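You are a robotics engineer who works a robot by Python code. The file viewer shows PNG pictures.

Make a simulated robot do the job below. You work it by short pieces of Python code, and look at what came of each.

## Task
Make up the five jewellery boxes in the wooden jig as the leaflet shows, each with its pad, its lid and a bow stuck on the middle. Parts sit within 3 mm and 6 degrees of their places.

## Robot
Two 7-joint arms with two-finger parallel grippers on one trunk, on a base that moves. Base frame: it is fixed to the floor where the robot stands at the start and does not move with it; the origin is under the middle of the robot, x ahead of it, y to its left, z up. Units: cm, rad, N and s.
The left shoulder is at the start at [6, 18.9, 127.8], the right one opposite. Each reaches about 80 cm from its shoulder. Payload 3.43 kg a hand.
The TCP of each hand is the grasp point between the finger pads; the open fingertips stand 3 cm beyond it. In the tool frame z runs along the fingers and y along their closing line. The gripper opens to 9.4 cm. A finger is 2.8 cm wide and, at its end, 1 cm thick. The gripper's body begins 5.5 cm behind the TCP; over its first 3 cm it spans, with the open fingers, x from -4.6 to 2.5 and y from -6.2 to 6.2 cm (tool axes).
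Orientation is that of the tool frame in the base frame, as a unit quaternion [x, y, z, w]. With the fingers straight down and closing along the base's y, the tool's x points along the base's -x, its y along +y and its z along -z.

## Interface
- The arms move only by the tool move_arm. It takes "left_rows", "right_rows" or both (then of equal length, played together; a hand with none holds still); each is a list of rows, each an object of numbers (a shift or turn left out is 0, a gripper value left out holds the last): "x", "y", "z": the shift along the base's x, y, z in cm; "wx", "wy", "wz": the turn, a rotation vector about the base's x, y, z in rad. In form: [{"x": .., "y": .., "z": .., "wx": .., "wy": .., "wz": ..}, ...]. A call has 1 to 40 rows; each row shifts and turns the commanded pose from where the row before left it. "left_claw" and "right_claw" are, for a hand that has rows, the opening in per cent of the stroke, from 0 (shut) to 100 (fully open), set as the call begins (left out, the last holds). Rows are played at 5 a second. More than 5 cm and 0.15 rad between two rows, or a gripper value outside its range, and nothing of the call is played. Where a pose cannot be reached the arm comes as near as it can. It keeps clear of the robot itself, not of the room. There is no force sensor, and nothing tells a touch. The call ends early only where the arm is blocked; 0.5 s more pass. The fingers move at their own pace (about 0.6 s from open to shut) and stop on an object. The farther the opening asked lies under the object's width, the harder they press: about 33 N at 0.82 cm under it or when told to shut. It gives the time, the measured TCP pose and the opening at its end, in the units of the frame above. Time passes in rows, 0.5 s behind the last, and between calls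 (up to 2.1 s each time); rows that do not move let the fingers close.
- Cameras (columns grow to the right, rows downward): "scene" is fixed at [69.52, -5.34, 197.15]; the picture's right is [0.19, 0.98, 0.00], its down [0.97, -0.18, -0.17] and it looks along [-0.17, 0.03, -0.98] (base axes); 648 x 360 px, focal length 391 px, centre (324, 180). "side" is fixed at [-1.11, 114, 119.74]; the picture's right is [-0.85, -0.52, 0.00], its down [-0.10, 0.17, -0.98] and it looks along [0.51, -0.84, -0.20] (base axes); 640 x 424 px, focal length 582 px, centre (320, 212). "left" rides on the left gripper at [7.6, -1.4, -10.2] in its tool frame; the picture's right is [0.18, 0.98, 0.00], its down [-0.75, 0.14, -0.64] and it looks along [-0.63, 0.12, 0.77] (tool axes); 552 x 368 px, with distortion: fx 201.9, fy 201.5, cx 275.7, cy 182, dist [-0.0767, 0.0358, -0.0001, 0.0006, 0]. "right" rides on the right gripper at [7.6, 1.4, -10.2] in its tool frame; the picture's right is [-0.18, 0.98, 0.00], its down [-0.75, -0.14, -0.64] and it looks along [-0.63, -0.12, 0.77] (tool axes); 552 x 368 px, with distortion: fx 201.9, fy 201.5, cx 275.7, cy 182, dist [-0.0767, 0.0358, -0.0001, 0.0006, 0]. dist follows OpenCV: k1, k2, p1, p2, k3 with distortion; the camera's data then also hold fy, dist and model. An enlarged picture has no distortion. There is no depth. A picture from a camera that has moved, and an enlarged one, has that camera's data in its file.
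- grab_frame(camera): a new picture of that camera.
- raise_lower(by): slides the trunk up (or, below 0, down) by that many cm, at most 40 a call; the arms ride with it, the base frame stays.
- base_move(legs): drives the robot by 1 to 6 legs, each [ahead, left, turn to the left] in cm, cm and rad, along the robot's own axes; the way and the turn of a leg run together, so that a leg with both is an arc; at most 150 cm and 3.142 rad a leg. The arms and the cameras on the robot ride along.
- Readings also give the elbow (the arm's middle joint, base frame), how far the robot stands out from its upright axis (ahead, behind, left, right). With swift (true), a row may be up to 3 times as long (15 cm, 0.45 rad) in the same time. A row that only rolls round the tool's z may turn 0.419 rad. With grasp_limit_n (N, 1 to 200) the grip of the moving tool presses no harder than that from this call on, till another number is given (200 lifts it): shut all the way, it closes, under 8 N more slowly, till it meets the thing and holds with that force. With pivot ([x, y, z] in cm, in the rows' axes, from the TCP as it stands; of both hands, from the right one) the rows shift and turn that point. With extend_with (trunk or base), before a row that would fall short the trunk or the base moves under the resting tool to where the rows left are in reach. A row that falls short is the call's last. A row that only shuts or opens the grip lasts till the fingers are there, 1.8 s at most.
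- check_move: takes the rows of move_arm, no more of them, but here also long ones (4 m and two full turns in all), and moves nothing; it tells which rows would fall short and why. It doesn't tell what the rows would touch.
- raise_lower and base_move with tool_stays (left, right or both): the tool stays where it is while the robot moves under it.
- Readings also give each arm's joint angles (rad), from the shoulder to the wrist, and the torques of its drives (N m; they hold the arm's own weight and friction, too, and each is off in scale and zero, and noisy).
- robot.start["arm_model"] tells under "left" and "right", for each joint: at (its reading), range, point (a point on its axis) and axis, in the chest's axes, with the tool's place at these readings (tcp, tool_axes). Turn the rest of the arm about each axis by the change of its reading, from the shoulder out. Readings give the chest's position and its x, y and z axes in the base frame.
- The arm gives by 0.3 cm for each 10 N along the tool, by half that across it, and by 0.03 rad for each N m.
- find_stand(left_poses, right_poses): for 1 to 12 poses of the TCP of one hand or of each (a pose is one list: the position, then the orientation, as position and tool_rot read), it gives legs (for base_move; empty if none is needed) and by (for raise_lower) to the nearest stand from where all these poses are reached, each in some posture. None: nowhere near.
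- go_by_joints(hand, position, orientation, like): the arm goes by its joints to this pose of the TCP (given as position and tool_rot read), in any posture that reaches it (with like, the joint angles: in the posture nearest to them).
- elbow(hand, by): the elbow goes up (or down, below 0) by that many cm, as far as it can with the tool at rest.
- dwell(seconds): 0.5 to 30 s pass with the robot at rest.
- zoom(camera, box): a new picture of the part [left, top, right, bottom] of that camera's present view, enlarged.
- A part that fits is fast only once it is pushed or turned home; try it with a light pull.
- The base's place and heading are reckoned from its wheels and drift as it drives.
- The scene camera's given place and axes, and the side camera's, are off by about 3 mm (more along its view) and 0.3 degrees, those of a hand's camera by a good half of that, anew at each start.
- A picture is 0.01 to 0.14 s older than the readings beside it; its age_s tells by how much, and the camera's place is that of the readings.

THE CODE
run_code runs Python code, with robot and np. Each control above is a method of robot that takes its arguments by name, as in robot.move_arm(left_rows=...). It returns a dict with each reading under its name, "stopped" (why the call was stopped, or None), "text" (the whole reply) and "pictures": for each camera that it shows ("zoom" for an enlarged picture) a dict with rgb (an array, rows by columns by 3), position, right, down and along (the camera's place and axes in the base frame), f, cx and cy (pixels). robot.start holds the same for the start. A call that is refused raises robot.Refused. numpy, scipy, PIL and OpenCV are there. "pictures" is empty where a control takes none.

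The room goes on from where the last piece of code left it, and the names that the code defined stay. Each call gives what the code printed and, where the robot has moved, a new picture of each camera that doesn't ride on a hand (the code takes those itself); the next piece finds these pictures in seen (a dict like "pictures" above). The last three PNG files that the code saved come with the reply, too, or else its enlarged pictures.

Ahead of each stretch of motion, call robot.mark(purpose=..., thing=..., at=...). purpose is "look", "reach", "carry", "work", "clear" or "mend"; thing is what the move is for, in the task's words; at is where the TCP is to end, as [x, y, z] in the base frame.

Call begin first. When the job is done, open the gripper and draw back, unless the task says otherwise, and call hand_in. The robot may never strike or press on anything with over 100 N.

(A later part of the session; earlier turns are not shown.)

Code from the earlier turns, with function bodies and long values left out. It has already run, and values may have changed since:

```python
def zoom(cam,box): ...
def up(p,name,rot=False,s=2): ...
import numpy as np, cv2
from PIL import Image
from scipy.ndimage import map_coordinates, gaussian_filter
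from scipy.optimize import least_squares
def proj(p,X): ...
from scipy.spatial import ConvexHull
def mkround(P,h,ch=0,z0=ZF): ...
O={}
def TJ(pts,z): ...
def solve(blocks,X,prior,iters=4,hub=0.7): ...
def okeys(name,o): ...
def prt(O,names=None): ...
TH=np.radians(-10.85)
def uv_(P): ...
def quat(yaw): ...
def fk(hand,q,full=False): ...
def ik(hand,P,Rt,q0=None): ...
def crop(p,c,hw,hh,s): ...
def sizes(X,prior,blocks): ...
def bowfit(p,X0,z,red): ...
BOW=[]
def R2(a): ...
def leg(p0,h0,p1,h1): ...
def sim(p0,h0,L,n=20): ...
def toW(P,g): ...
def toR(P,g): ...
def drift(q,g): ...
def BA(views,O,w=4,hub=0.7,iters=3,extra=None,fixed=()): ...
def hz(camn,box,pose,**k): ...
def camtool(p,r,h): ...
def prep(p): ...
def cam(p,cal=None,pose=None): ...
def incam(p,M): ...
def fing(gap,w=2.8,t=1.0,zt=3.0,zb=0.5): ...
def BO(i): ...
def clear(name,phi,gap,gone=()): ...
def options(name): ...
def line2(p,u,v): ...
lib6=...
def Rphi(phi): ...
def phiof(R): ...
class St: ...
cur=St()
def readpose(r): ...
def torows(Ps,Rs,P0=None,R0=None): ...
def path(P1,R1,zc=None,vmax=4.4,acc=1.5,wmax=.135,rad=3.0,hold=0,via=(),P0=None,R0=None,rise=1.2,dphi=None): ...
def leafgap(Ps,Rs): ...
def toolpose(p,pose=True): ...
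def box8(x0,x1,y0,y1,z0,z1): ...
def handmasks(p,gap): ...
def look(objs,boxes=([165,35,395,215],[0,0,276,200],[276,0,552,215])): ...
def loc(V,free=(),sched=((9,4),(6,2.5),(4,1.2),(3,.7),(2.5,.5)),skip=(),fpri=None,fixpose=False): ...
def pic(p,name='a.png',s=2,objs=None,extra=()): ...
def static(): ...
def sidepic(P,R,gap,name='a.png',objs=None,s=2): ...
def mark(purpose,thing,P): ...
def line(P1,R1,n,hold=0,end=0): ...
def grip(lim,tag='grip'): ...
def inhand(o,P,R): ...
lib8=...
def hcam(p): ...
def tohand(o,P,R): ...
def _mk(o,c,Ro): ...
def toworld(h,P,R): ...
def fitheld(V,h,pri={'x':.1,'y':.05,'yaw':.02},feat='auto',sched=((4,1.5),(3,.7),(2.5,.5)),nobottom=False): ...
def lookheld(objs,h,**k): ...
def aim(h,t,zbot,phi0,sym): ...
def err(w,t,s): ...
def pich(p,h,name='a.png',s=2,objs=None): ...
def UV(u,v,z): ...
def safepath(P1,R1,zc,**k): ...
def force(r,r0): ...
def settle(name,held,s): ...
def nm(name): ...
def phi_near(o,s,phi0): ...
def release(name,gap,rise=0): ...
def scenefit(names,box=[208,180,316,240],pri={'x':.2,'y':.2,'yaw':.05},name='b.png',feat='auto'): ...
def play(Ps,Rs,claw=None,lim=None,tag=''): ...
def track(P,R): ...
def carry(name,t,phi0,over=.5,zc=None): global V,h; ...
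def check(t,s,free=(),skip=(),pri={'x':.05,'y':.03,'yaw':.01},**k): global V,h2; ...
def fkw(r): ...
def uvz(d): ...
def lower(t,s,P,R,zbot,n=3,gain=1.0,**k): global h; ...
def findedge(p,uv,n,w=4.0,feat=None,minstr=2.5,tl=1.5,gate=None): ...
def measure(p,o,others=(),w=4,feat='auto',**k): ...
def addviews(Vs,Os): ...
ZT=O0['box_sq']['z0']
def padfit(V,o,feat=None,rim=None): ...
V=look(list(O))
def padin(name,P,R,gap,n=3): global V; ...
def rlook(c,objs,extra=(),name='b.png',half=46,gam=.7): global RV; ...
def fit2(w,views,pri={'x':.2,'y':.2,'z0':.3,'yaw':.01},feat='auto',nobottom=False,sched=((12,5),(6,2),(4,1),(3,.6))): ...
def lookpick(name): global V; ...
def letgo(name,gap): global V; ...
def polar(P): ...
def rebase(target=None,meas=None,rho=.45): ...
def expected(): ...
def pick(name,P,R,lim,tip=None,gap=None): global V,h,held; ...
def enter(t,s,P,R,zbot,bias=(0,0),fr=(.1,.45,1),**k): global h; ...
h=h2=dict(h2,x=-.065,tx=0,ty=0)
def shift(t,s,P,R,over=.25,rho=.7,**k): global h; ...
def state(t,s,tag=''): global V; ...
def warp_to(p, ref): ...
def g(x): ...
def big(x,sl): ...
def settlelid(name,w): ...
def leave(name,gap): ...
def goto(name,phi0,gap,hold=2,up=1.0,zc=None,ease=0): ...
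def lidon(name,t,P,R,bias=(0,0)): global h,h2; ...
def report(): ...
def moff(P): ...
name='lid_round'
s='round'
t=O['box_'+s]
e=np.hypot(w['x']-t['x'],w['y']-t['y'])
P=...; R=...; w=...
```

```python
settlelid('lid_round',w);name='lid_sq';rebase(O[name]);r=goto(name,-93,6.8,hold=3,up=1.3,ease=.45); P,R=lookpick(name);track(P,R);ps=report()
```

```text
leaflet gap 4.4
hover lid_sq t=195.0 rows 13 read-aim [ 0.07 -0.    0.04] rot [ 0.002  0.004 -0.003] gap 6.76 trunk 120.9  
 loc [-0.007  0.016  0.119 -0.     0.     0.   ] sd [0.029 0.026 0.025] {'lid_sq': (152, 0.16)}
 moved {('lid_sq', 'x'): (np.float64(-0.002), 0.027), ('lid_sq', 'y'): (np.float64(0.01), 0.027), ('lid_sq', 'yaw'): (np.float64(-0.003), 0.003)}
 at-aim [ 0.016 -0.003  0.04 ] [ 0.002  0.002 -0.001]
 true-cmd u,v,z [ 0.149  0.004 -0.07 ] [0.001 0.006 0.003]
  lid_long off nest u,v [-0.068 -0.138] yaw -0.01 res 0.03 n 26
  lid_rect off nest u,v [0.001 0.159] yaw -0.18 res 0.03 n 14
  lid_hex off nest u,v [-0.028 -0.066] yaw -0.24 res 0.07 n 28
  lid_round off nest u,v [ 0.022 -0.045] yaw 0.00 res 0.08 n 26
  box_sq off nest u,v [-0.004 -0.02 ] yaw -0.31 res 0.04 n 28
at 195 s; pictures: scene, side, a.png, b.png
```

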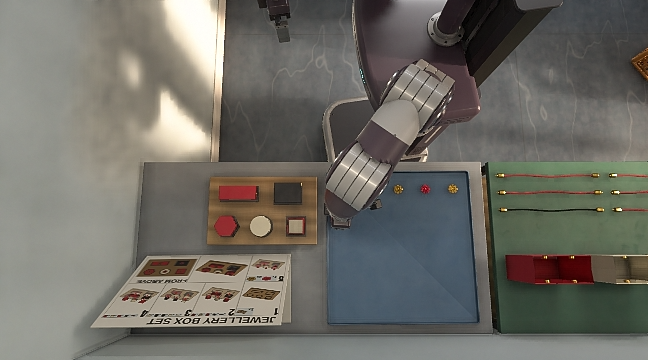

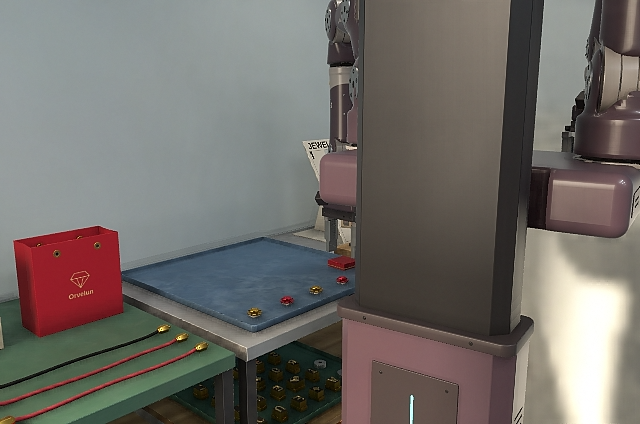

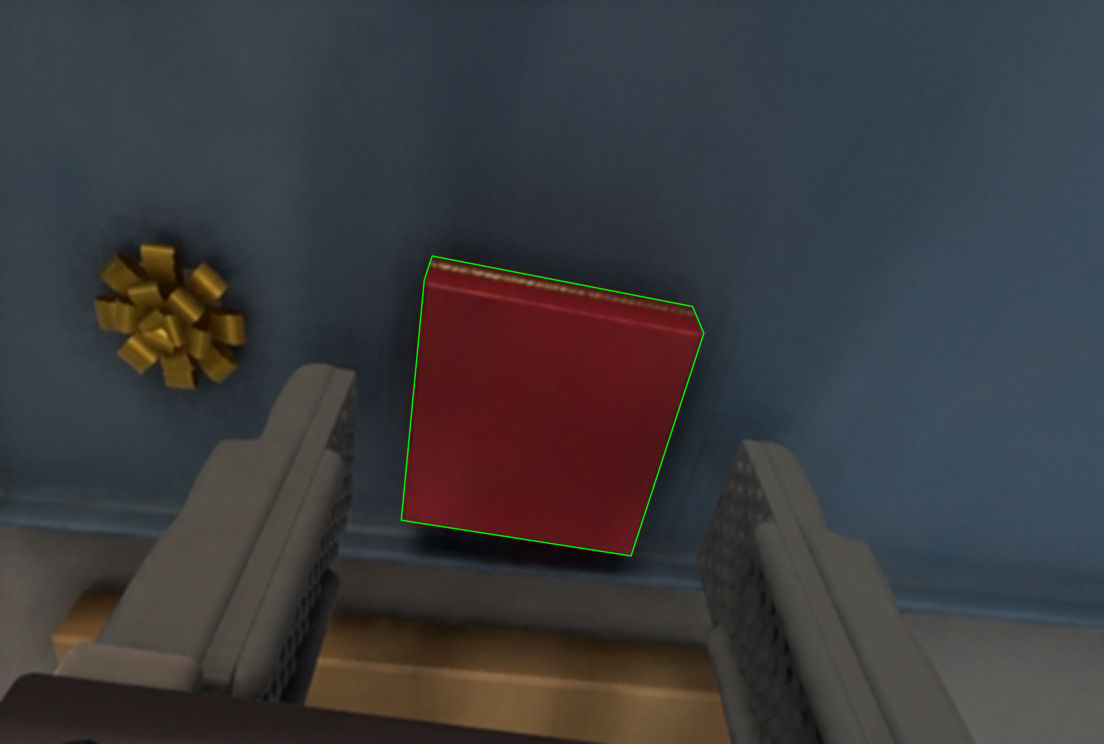

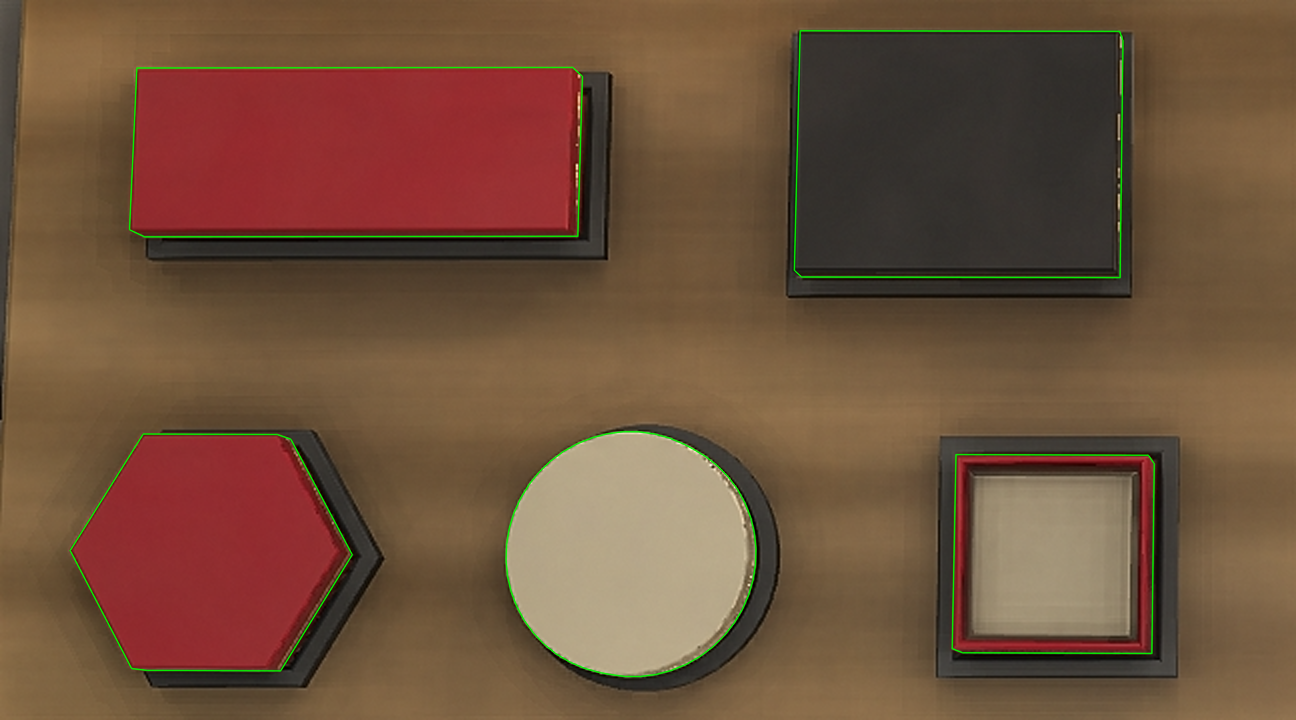

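```python
pk=V[0]['pose'] if 'pose' in V[0] else None
BV=[hz('left',[150,80,246,144],pk,objs=[])];up(BV[0],'b.png')
assert np.abs(P-cur.P).max()<.4; pick(name,P,R,20,tip=.25)
BV.append(hz('left',[135,85,231,149],V[0]['pose'],objs=[]))
s='sq';t=O['box_'+s]; rebase(t); P,R=carry(name,t,-90,over=.5)
```

```text
down t=196.0 rows 3 read-aim [-0.03 -0.12 -0.23] rot [0.    0.003 0.   ] gap 6.76 trunk 120.9  
grip t=197.1 rows 1 read-aim [-0.04  0.07 -0.17] rot [0.002 0.001 0.   ] gap 5.10 trunk 120.9  
 loc [-0.049 -0.026  0.119  0.001  0.     0.   ] sd [0.054 0.043 0.037] {'lid_sq': (87, 0.09)}
 moved {('lid_sq', 'x'): (np.float64(0.019), 0.056), ('lid_sq', 'y'): (np.float64(0.086), 0.056), ('lid_sq', 'yaw'): (np.float64(-0.003), 0.003)}
 true-cmd u,v,z [ 0.154  0.038 -0.274] [0.001 0.003 0.006]
 in hand {'x': -0.046, 'y': -0.016, 'z0': -3.069, 'yaw': 3.136, 'tx': -0.001, 'ty': -0.003} gap 5.1
 leaflet gap 5.0
carry lid_sq t=199.3 rows 8 read-aim [ 0.24 -0.13 -0.04] rot [ 0.006 -0.001 -0.005] gap 5.10 trunk 120.7  
 loc [ 0.067 -0.018  0.089  0.     0.001 -0.001] sd [0.016 0.017 0.01 ] {'nest_rect': (40, 0.14), 'nest_sq': (53, 0.1), 'nest_round': (50, 0.13), 'box_sq': (3, 0.42), 'lid_rect': (30, 0.57)}
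 true-cmd u,v,z [ 0.273 -0.047 -0.143] [ 0.003  0.004 -0.   ]
 held moved {'x': (-0.025, 0.005), 'y': (-0.008, 0.008), 'yaw': (-0.003, 0.003)} res [(21, 0.2), (14, 0.09), (19, 0.1)]
 ERR du 0.142 dv -0.005 yaw -0.40 deg  tilt 0.0012 0.0009  underside 0.47 over target top
at 199 s; pictures: scene, side, b.png, c.png, a.png
```

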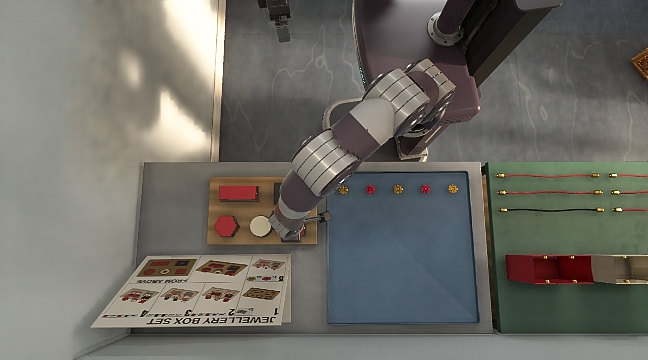

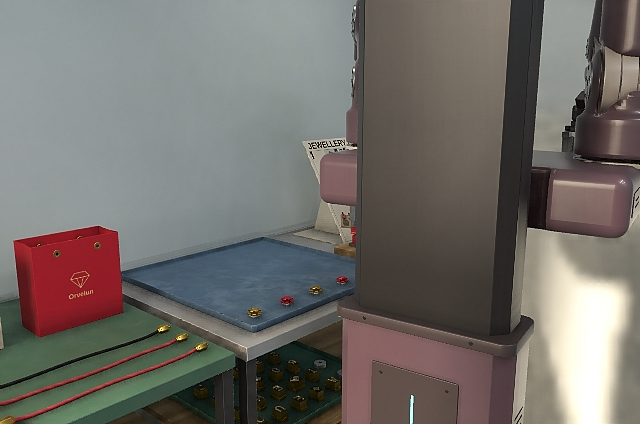

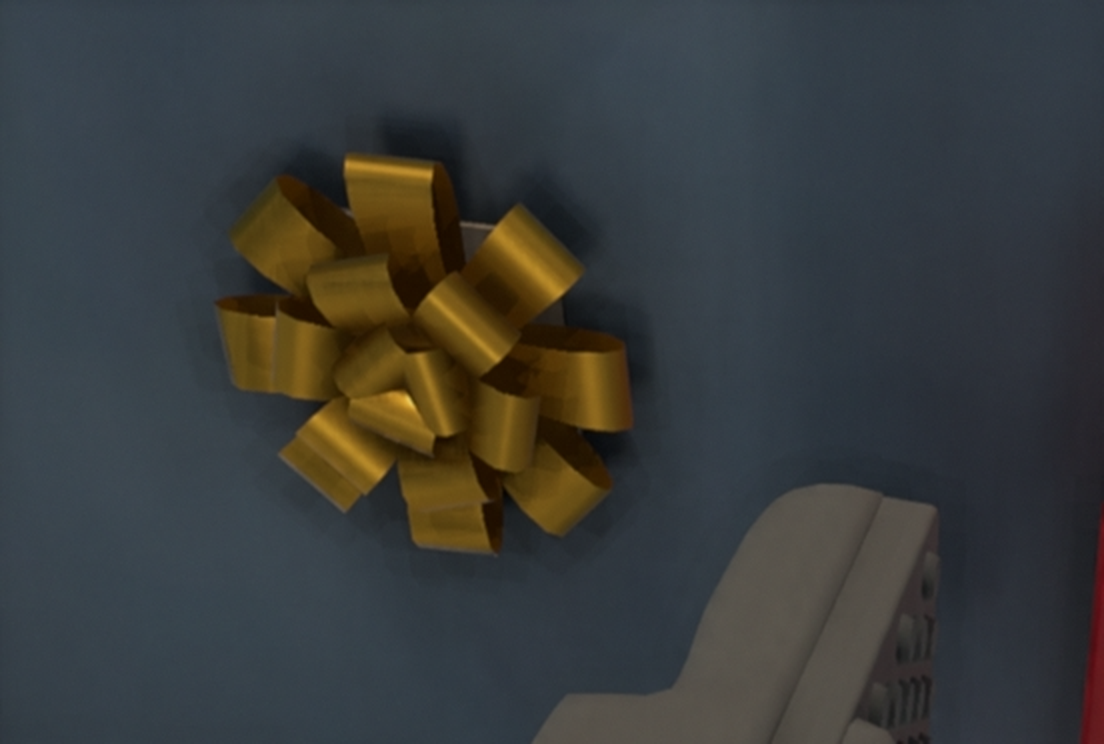

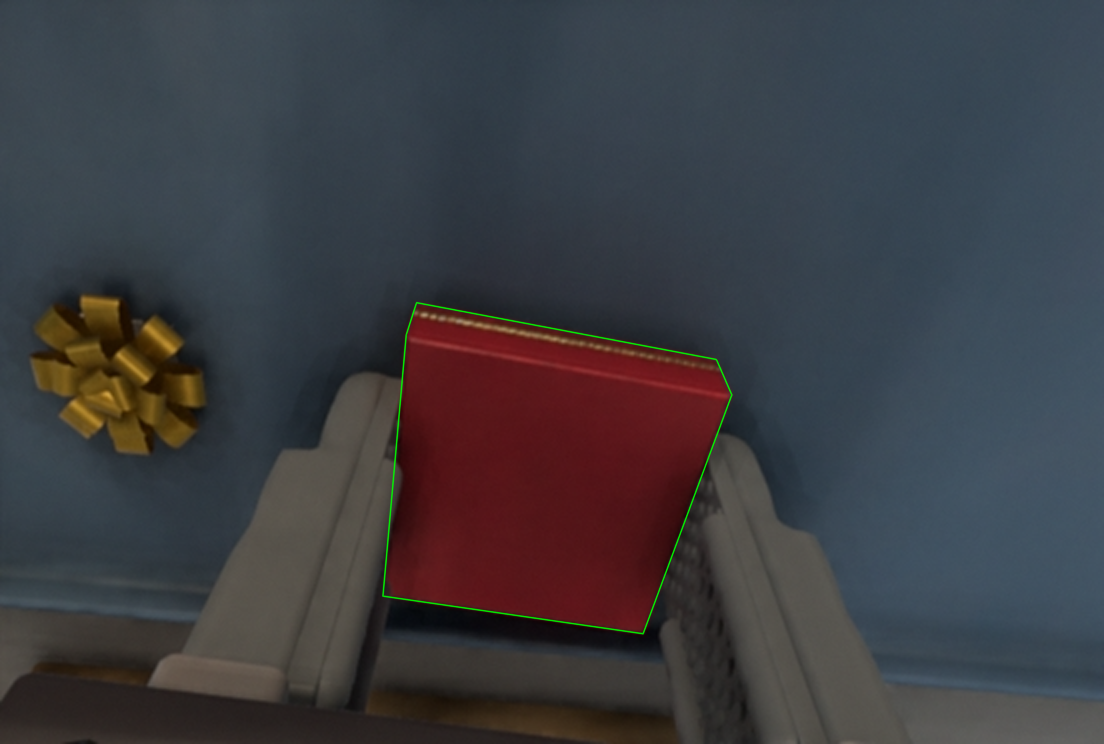

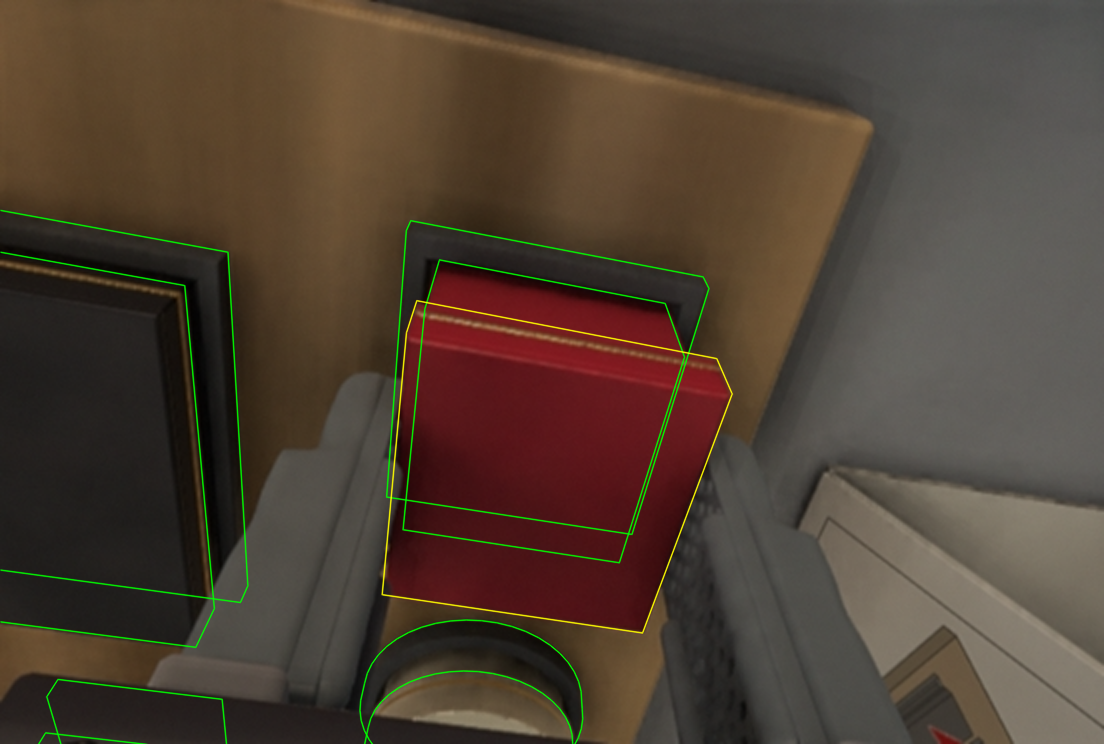

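```python
P,R,w,ok=lidon(name,t,P,R);print(ok)
BS=[]
for b in ([330,168,402,208],[392,168,464,208]):
    p=zoom('scene',b);p['cam']='scene';BS.append(p)
up(BS[0],'b.png');up(BS[1],'c.png')
```

```text
enter t=200.3 rows 3 read-aim [ 0.09 -0.01 -0.2 ] rot [ 0.002 -0.     0.003] gap 5.10 trunk 120.7  
 dtau [-0.47 -0.06  0.22  0.3   0.02 -0.05  0.  ] push u,v,z [-1.3 -0.3  0.5]
 loc [-0.028  0.043  0.071 -0.    -0.    -0.   ] sd [0.015 0.016 0.009] {'nest_rect': (37, 0.09), 'nest_sq': (45, 0.08), 'nest_round': (46, 0.08), 'lid_rect': (17, 0.11)}
 true-cmd u,v,z [ 0.214  0.013 -0.191] [0.005 0.005 0.005]
 ERR du 0.006 dv 0.047 yaw 0.13 deg  tilt 0.0036 0.0017  underside -0.43 over target top
press t=201.4 rows 4 read-aim [0.12 0.01 0.52] rot [-0.006 -0.001 -0.005] gap 5.10 trunk 120.8  
 dtau [-0.07  4.8   3.57  1.33 -0.11 -0.18  0.03] push u,v,z [  0.   -0.2 -12.9]
 loc [-0.122 -0.011  0.05   0.001 -0.001  0.   ] sd [0.015 0.015 0.009] {'nest_rect': (38, 0.1), 'nest_sq': (46, 0.09), 'nest_round': (38, 0.07), 'lid_rect': (16, 0.07)}
 true-cmd u,v,z [ 0.198 -0.054  0.341] [-0.001  0.004  0.004]
 ERR du -0.009 dv -0.053 yaw 0.11 deg  tilt -0.0027 0.0013  underside -1.12 over target top
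True
at 201 s; pictures: scene, side, a.png, b.png, c.png
```

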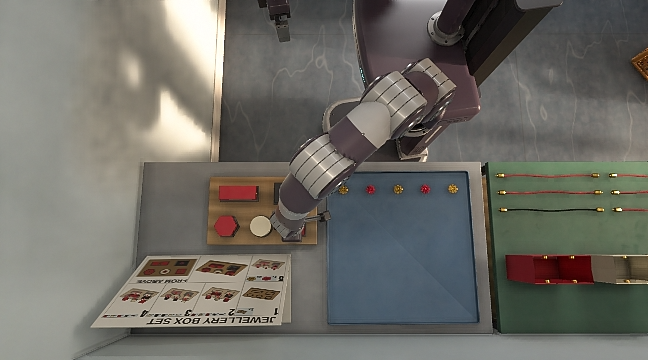

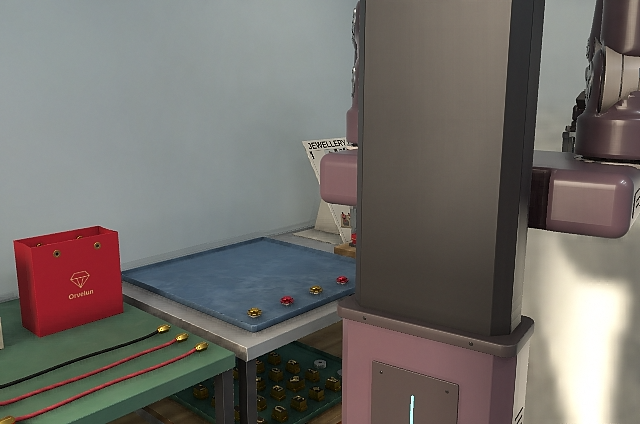

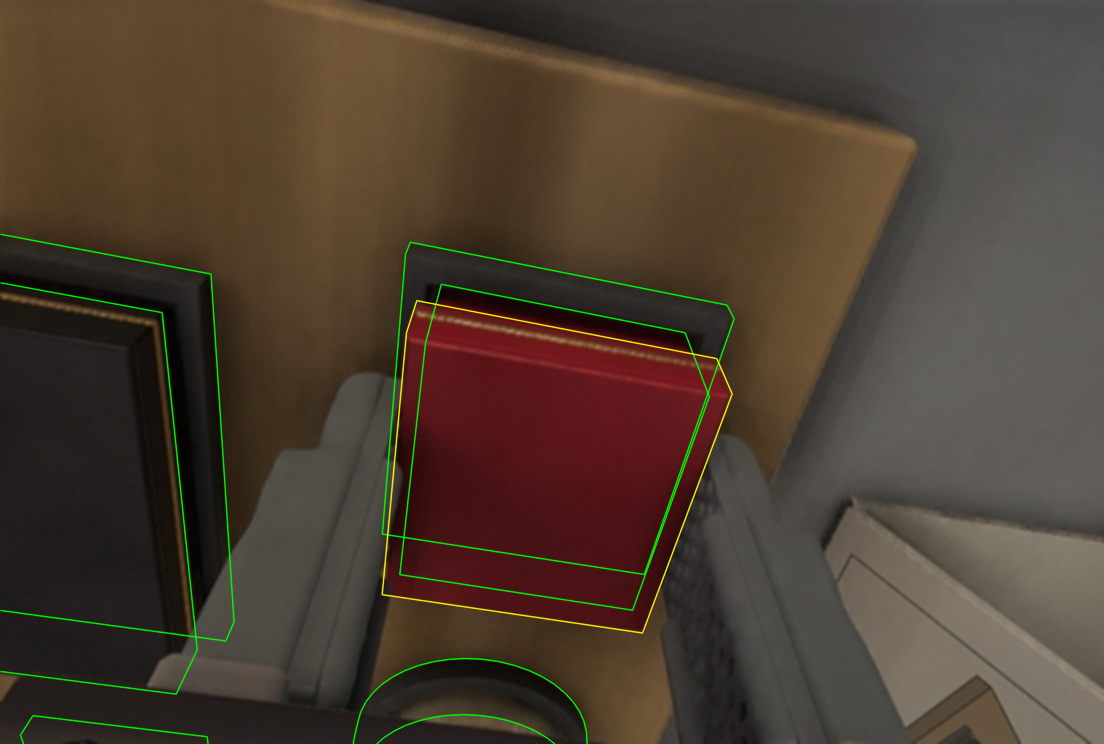

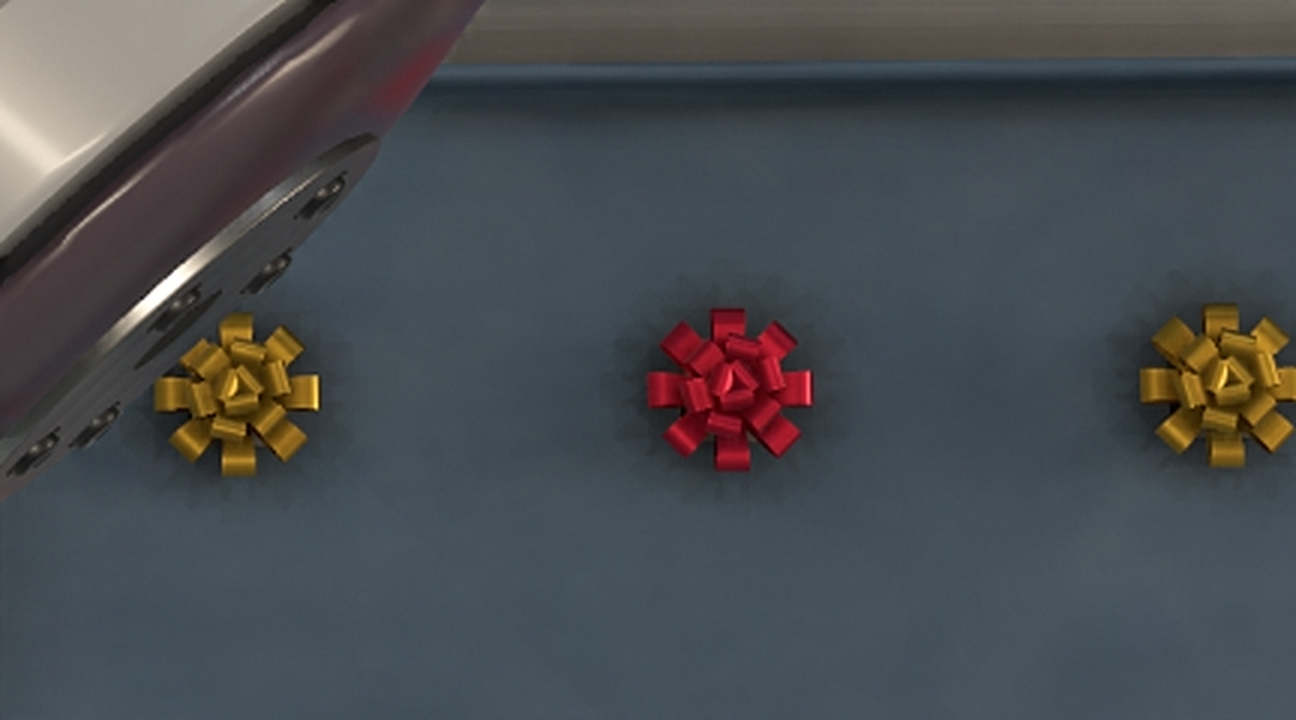

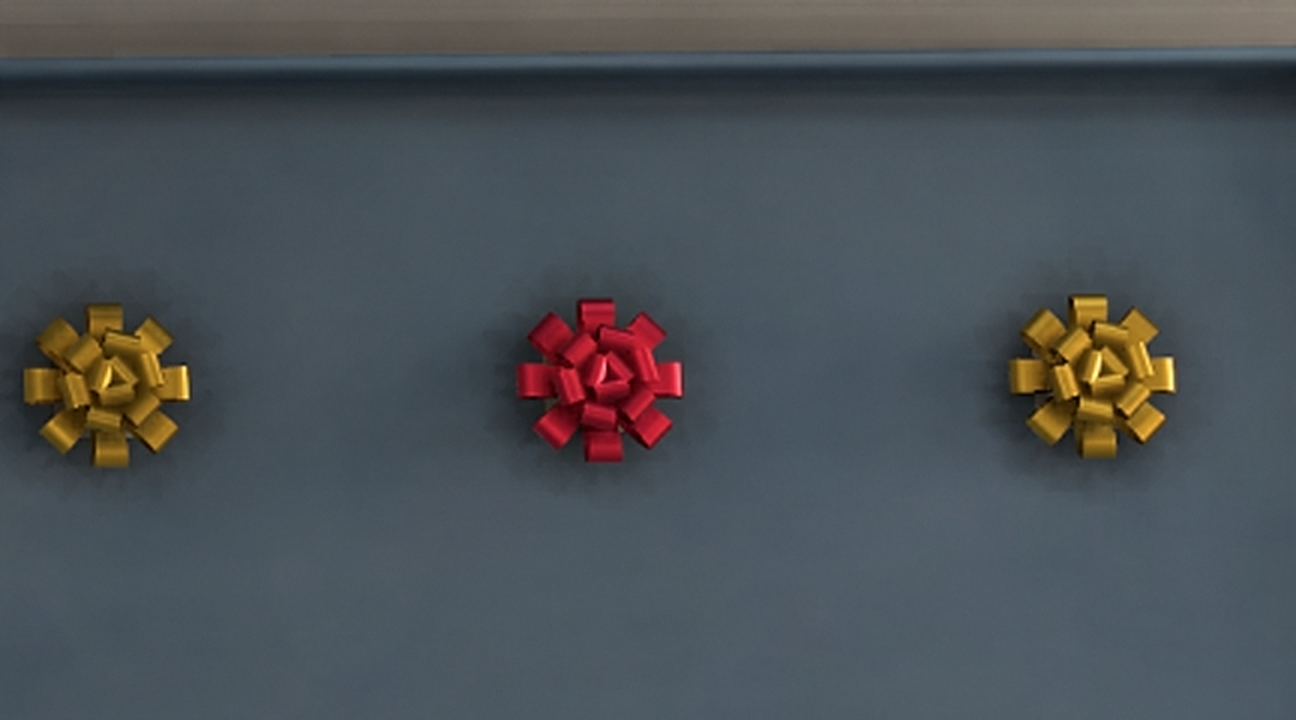

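```python
BM=dict(R=1.4,zt=.5,rc=.24,wd=.56)
def bowpts(b,M=None):
    M=M or BM;a=np.linspace(-np.pi*.6,np.pi*.75,12);out=[]
    for k in range(8):
        th=b['yaw']+k*np.pi/4;e=np.array([np.cos(th),np.sin(th),0]);n=np.array([-e[1],e[0],0])
        for sg in (-1,1):
            out.append(np.array([b['x'],b['y'],b['z0']])+np.outer(M['R']-M['rc']+M['rc']*np.cos(a),e)+np.outer(M['zt']+M['rc']*np.sin(a),[0,0,1])+sg*n*M['wd']/2)
    return np.vstack(out)
ANG=np.arange(72)*np.pi/36;DIRS=np.c_[np.cos(ANG),np.sin(ANG)]
def bowsil(p,b,q=None,thr=None):
    """support function of the bow's silhouette (px)"""
    q=q or cam(p);U=proj(q,bowpts(b));c=U.mean(0);rad=np.linalg.norm(U-c,axis=1).max()
    k=3;x0,y0=np.maximum(0,(c-rad*1.35).astype(int));x1,y1=(c+rad*1.35).astype(int)
    im=cv2.resize(p['rgb'][y0:y1,x0:x1],None,fx=k,fy=k,interpolation=cv2.INTER_CUBIC).astype(np.float32)
    d=gaussian_filter(im[...,0]-im[...,2],1.5);m=(d>(thr or 22)).astype(np.uint8)
    n,lab,st,ce=cv2.connectedComponentsWithStats(m);m=lab==1+np.argmax(st[1:,4])
    yy,xx=np.nonzero(m);pts=np.c_[(xx+.5)/k+x0,(yy+.5)/k+y0];pts=pts[ConvexHull(pts).vertices]
    return (pts@DIRS.T).max(0),pts
def bowres(q,b,sup,M=None):
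    sc=q['f']/((np.array([b['x'],b['y'],b['z0']+.5])-q['position'])@q['along'])
    return ((proj(q,bowpts(b,M))@DIRS.T).max(0)-sup)/sc
BW=[dict(x=BOW[i][0],y=BOW[i][1],yaw=TH if abs(TH)<1 else np.radians(TH),z0=ZT) for i in range(5)]
obs=[(BS[0],0),(BS[0],1),(BS[1],2),(BS[1],3),(BS[1],4),(BV[0],0),(BV[1],0)]
for b in ([236,270,326,330],[280,255,370,315]):
    p=zoom('side',b);p['cam']='side';BS.append(p)
obs2=[(BS[2],4),(BS[2],3),(BS[3],2),(BS[3],1)]
SUP=[(cam(p),i,bowsil(p,BW[i])) for p,i in obs+obs2]
def unpack(x): return [dict(BW[i],x=x[3*i],y=x[3*i+1],yaw=x[3*i+2]) for i in range(5)],dict(R=x[15],zt=x[16],rc=x[17],wd=x[18])
def fn(x):
    B_,M=unpack(x);out=[]
    for j,(q,i,(sup,pts)) in enumerate(SUP):
        if j>=len(obs): continue
        out.append(bowres(q,B_[i],sup,M))
    return np.concatenate(out+[[(x[17]-.24)*.5,(x[18]-.56)*.5]])
x0=np.r_[np.ravel([[b['x'],b['y'],b['yaw']] for b in BW]),1.4,.5,.24,.56]
sol=least_squares(fn,x0,loss='soft_l1',f_scale=.03);B_,M=unpack(sol.x);print(M)
for i in range(5): print(i,np.round([B_[i]['x'],B_[i]['y']],3),np.round(uv_([B_[i]['x'],B_[i]['y']]),2),'yaw',round(np.degrees(B_[i]['yaw']-BW[i]['yaw']),1),'old',np.round(BOW[i][:2],2))
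for q,i,(sup,pts) in SUP: rr_=bowres(q,B_[i],sup,M);print(i,np.round([rr_.mean(),rr_.std(),2*np.mean(rr_*DIRS[:,0]),2*np.mean(rr_*DIRS[:,1])],3))
def bowdraw(q,b,M=None,s=2,im=None,col=(0,255,0)):
    U=proj(q,bowpts(b,M));U=U[ConvexHull(U).vertices]
    if im is None: im=cv2.resize(q['rgb'],None,fx=s,fy=s,interpolation=cv2.INTER_CUBIC)
    cv2.polylines(im,[np.round((U*s-.5)*16).astype(np.int32)],True,col,1,cv2.LINE_AA,4);return im
Image.fromarray(bowdraw(SUP[5][0],B_[0],M)).save('a.png')
im=bowdraw(SUP[7][0],B_[4],M);bowdraw(SUP[7][0],B_[3],M,im=im);Image.fromarray(im).save('b.png')
im=bowdraw(SUP[2][0],B_[2],M);bowdraw(SUP[2][0],B_[3],M,im=im);bowdraw(SUP[2][0],B_[4],M,im=im);Image.fromarray(im).save('c.png')
```

```text
{'R': np.float64(1.3717601587233685), 'zt': np.float64(0.5267860445690893), 'rc': np.float64(0.1464478318055906), 'wd': np.float64(0.4890425256584953)}
0 [53.665  3.543] [52.04 13.58] yaw -0.0 old [53.66  3.57]
1 [55.157 11.596] [51.99 21.77] yaw 0.4 old [55.17 11.64]
2 [56.652 19.66 ] [51.94 29.97] yaw 0.3 old [56.65 19.72]
3 [58.142 27.726] [51.88 38.18] yaw 0.2 old [58.16 27.8 ]
4 [59.631 35.791] [51.83 46.38] yaw 0.3 old [59.65 35.87]
0 [ 0.022  0.059 -0.022 -0.037]
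1 [-0.003  0.009 -0.     0.   ]
2 [-0.002  0.008 -0.     0.   ]
3 [-0.003  0.006 -0.     0.   ]
4 [-0.002  0.004 -0.     0.   ]
0 [ 0.005  0.037  0.048 -0.021]
0 [ 0.004  0.02  -0.022  0.015]
4 [-0.028  0.067 -0.035  0.027]
3 [-0.037  0.073 -0.044  0.029]
2 [-0.031  0.076 -0.043  0.037]
1 [-0.038  0.079 -0.04   0.039]
at 201 s; pictures: a.png, b.png, c.png
```

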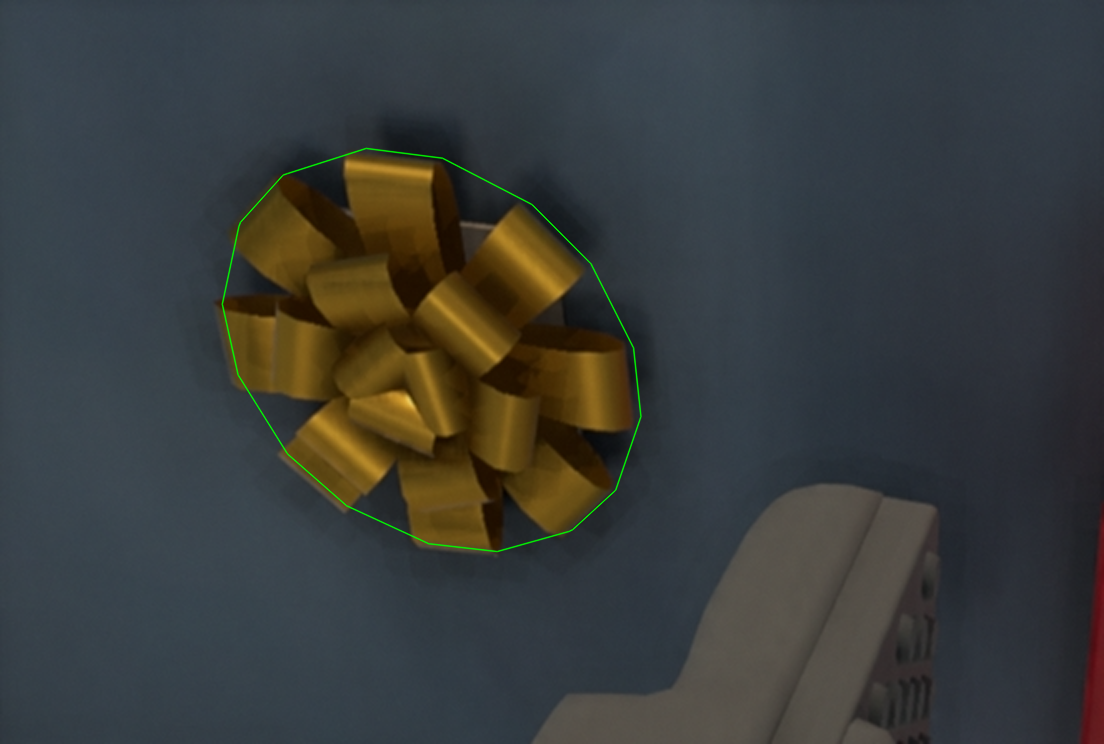

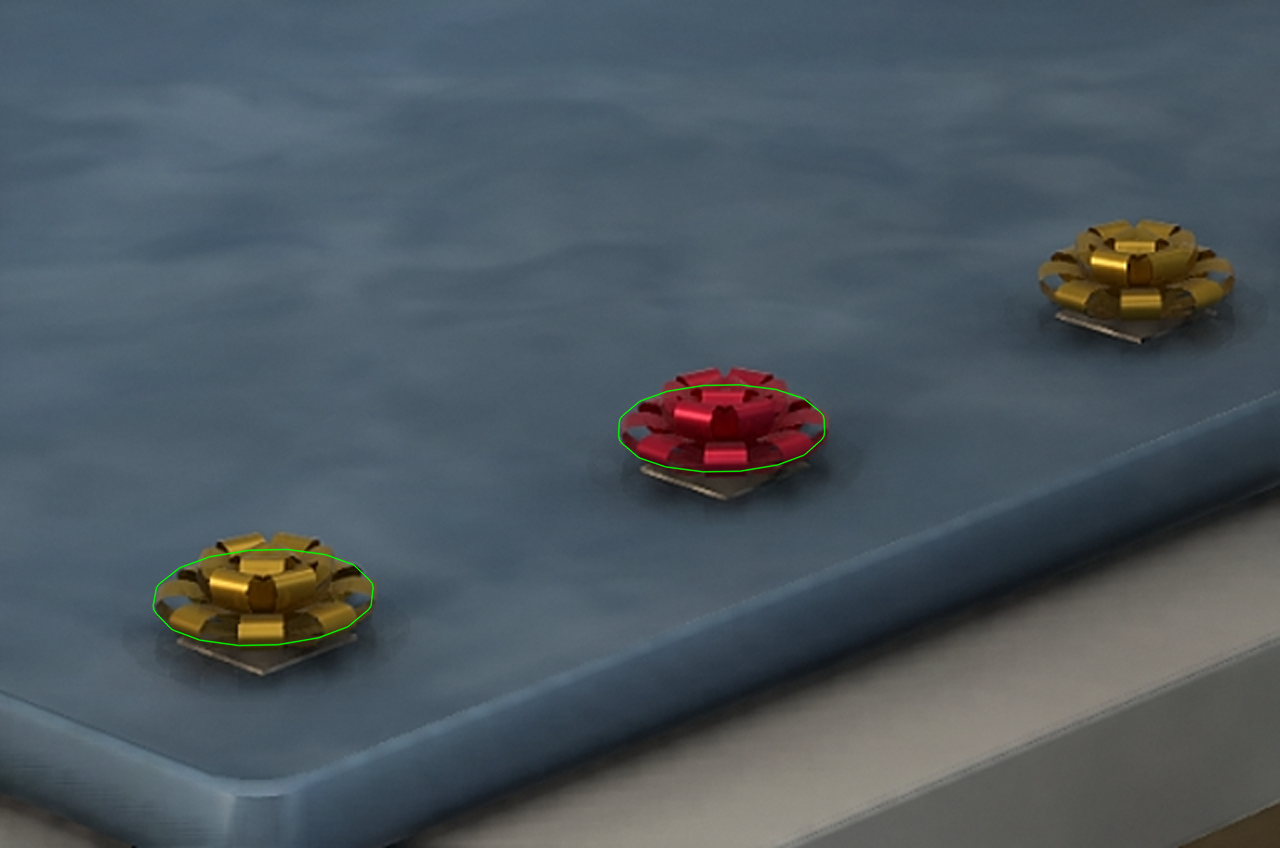

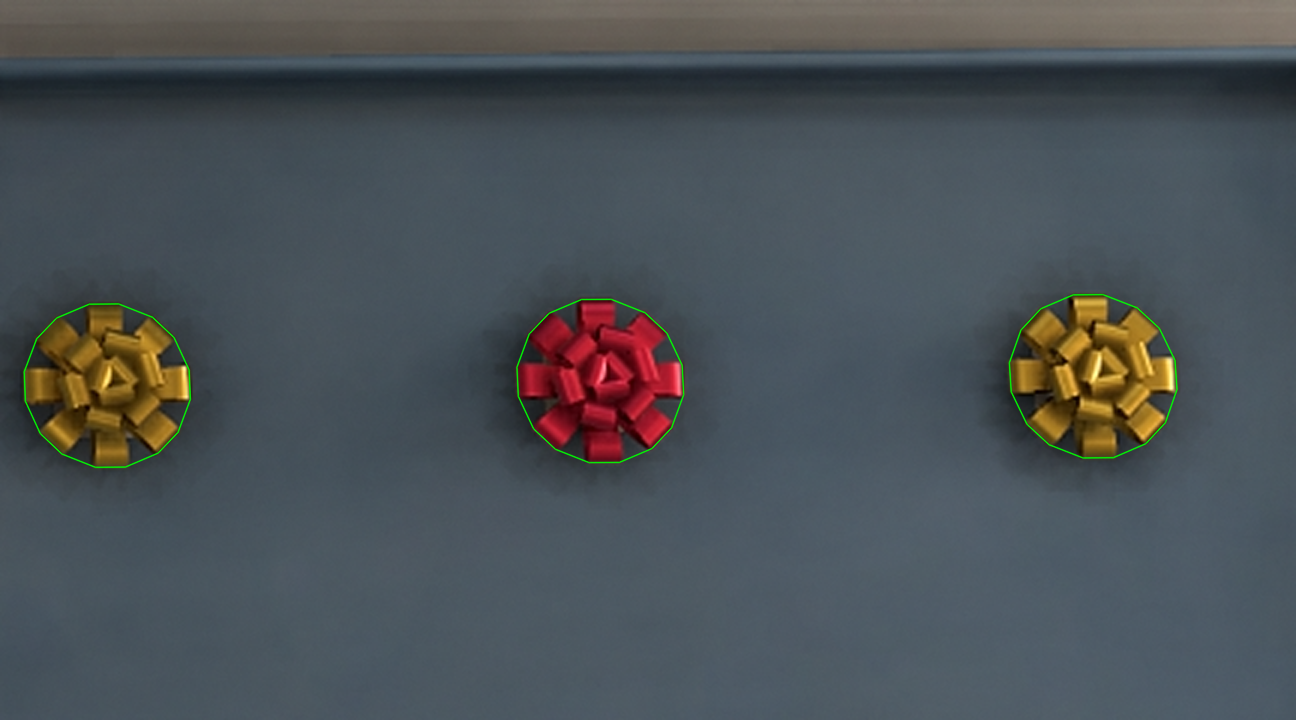

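```python
BM=M;BW=B_
for b in BW: b['yaw']=BW[2]['yaw']
sav=(cur.P.copy(),cur.R)
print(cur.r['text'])
for i in range(5):
  for ph in (-90,0):
    b=BW[i];P1=np.array([b['x'],b['y'],ZT+3.15])
    Ps,Rs=path(P1,Rphi(ph),zc=90,rad=2,rise=2)
    print(i,ph,len(Ps),robot.check_move(left_rows=torows(Ps,Rs))['text'][:700])
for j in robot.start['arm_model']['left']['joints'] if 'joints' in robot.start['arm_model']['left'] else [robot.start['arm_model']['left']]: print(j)
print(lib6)
```

```text
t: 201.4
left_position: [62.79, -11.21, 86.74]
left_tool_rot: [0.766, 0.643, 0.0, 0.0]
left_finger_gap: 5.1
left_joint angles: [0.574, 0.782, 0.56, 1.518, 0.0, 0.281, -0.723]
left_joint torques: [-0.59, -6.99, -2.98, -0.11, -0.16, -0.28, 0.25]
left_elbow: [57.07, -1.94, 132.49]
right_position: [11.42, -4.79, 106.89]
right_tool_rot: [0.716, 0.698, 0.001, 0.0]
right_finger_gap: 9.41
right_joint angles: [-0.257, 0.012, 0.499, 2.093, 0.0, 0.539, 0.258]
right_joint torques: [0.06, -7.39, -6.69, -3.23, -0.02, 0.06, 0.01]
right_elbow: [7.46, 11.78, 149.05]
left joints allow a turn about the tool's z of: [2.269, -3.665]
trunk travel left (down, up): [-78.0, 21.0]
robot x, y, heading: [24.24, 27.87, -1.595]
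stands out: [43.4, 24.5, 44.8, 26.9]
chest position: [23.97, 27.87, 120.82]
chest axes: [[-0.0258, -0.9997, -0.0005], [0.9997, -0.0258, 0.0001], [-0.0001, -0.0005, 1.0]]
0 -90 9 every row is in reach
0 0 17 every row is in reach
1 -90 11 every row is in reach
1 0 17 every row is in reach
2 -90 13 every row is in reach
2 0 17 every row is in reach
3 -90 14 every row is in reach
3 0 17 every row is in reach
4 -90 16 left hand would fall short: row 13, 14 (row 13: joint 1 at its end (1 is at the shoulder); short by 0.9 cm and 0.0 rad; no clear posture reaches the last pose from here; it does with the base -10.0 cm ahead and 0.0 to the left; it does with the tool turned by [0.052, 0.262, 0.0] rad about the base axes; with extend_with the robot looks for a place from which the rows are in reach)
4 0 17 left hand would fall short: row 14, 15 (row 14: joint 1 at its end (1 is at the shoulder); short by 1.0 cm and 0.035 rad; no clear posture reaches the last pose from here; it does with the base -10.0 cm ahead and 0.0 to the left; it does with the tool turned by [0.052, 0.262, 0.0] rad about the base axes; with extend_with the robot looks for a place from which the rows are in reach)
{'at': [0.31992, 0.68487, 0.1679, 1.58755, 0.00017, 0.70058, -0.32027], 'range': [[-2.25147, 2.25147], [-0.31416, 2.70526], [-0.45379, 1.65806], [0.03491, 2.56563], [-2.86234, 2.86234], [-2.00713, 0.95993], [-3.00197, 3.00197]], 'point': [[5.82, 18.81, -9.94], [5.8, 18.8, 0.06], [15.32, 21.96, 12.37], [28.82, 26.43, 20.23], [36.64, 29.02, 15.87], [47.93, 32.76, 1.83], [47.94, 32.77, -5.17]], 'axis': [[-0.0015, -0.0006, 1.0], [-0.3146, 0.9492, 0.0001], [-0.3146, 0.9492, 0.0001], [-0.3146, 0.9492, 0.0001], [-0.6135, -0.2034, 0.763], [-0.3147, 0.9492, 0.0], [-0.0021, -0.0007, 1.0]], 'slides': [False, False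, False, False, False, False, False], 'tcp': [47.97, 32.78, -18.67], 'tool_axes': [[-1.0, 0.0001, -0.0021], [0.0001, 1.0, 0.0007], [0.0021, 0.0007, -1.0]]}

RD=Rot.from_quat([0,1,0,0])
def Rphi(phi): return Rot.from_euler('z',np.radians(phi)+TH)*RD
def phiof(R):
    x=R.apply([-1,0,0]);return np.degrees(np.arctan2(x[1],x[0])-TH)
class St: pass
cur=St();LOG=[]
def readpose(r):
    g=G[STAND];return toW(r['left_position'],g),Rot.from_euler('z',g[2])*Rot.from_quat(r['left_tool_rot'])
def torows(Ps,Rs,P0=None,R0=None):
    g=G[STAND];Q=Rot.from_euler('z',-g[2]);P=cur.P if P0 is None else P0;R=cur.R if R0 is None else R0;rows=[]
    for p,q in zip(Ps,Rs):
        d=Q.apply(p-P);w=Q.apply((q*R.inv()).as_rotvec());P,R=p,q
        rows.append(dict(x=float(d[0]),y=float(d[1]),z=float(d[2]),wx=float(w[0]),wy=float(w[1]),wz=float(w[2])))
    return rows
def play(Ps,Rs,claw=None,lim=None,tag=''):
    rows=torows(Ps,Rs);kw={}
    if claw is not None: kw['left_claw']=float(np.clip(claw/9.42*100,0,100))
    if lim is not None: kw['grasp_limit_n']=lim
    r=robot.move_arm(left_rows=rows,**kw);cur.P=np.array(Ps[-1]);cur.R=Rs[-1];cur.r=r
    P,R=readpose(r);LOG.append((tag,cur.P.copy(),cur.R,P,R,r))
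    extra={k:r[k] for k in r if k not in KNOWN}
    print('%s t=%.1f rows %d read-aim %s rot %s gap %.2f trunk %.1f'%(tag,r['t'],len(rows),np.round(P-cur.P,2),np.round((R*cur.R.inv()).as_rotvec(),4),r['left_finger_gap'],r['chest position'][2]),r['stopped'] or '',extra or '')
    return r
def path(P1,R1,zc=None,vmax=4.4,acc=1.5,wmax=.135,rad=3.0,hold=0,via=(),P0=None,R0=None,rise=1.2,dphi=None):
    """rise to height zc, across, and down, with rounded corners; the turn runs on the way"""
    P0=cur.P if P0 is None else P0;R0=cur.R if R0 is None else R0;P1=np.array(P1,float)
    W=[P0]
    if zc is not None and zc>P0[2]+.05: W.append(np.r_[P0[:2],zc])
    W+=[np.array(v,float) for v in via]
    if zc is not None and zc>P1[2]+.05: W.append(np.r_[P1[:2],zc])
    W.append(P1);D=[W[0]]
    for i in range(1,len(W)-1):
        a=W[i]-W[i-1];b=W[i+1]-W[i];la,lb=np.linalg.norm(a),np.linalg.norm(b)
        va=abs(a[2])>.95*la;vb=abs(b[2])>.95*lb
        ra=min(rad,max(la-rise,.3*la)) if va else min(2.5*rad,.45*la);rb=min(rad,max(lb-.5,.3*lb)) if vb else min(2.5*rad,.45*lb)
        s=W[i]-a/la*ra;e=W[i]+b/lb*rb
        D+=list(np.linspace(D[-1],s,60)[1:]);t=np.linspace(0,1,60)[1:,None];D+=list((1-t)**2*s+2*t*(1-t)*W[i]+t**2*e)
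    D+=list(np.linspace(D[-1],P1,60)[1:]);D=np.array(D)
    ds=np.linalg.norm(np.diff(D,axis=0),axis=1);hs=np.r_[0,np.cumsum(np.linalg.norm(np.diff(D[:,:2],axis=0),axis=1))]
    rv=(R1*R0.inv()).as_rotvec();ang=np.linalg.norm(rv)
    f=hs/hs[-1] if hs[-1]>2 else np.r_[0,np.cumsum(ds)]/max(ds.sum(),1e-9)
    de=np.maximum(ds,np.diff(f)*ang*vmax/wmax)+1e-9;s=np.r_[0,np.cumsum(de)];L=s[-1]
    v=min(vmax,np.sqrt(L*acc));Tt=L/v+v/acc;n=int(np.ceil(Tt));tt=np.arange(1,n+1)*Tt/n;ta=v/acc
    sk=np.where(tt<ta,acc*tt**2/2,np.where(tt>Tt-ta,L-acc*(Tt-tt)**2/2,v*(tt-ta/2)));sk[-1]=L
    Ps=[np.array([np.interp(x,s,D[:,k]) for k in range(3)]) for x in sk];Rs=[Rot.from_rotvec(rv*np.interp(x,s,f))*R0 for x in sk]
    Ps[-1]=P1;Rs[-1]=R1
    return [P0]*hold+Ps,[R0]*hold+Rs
at 201 s; pictures: scene, side
```

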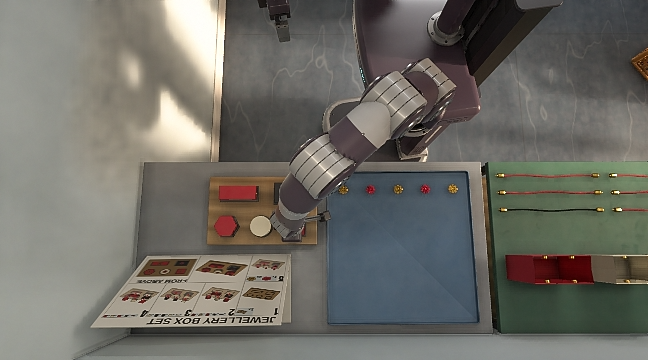

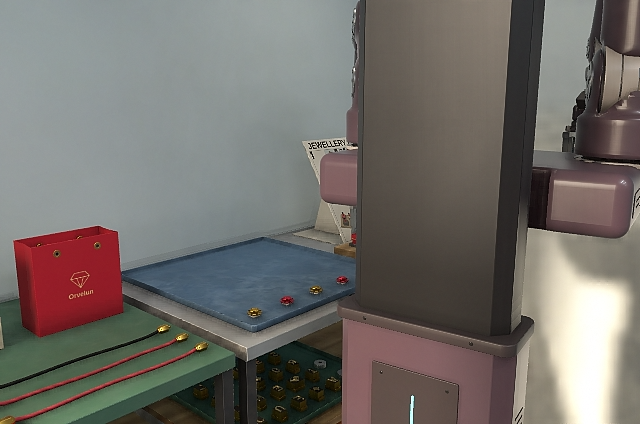

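```python
p=zoom('scene',[190,250,298,310]);im=cv2.rotate(p['rgb'],cv2.ROTATE_180);Image.fromarray(cv2.resize(im,None,fx=2,fy=2,interpolation=cv2.INTER_CUBIC)).save('a.png')
p=zoom('scene',[120,248,228,308]);im=cv2.rotate(p['rgb'],cv2.ROTATE_180);Image.fromarray(cv2.resize(im,None,fx=2,fy=2,interpolation=cv2.INTER_CUBIC)).save('b.png')
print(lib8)
```

```text
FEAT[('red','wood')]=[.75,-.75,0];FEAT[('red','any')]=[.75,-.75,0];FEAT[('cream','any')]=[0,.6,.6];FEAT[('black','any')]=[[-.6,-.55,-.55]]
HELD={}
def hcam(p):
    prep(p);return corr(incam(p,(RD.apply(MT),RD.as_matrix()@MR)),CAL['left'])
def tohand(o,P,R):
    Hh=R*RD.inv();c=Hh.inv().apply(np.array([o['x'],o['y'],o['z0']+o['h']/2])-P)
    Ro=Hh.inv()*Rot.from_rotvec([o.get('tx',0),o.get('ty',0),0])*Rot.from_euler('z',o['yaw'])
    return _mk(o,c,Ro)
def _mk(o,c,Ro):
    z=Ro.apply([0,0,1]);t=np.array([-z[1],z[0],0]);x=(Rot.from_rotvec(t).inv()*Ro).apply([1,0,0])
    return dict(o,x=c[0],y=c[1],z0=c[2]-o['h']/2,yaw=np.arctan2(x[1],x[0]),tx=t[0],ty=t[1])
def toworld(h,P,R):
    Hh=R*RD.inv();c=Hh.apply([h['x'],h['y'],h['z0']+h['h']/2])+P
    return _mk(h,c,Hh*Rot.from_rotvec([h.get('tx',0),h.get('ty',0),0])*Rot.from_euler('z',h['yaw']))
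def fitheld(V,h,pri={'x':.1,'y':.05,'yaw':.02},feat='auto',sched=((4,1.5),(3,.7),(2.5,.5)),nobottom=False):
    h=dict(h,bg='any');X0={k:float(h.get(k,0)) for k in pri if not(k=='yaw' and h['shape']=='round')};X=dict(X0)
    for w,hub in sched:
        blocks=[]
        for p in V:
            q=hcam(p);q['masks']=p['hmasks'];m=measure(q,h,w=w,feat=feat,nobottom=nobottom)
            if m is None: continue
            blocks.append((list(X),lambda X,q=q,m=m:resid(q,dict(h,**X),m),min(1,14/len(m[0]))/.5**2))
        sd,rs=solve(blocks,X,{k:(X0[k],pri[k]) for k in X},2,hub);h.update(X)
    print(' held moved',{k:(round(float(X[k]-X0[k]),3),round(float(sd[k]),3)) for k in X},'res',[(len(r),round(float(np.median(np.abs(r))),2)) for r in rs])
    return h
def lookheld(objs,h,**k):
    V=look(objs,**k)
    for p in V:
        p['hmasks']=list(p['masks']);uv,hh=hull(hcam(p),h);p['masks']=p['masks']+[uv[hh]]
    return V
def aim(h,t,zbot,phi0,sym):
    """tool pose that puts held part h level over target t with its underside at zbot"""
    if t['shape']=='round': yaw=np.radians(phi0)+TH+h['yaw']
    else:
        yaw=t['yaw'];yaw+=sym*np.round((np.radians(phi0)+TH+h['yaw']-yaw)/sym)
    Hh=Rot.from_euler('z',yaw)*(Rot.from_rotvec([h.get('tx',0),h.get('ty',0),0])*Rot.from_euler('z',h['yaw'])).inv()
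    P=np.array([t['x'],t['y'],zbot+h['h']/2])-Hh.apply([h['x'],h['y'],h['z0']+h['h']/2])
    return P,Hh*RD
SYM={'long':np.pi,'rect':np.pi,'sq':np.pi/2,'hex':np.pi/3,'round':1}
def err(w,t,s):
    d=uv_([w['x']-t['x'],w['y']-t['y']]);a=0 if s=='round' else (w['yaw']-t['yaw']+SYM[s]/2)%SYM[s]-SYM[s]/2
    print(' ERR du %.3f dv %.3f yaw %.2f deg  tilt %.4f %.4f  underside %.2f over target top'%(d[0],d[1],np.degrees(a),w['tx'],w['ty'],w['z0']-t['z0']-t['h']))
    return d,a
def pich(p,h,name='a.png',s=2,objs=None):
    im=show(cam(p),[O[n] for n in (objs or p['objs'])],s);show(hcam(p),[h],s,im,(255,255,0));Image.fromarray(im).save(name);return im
at 201 s; pictures: a.png, b.png
```

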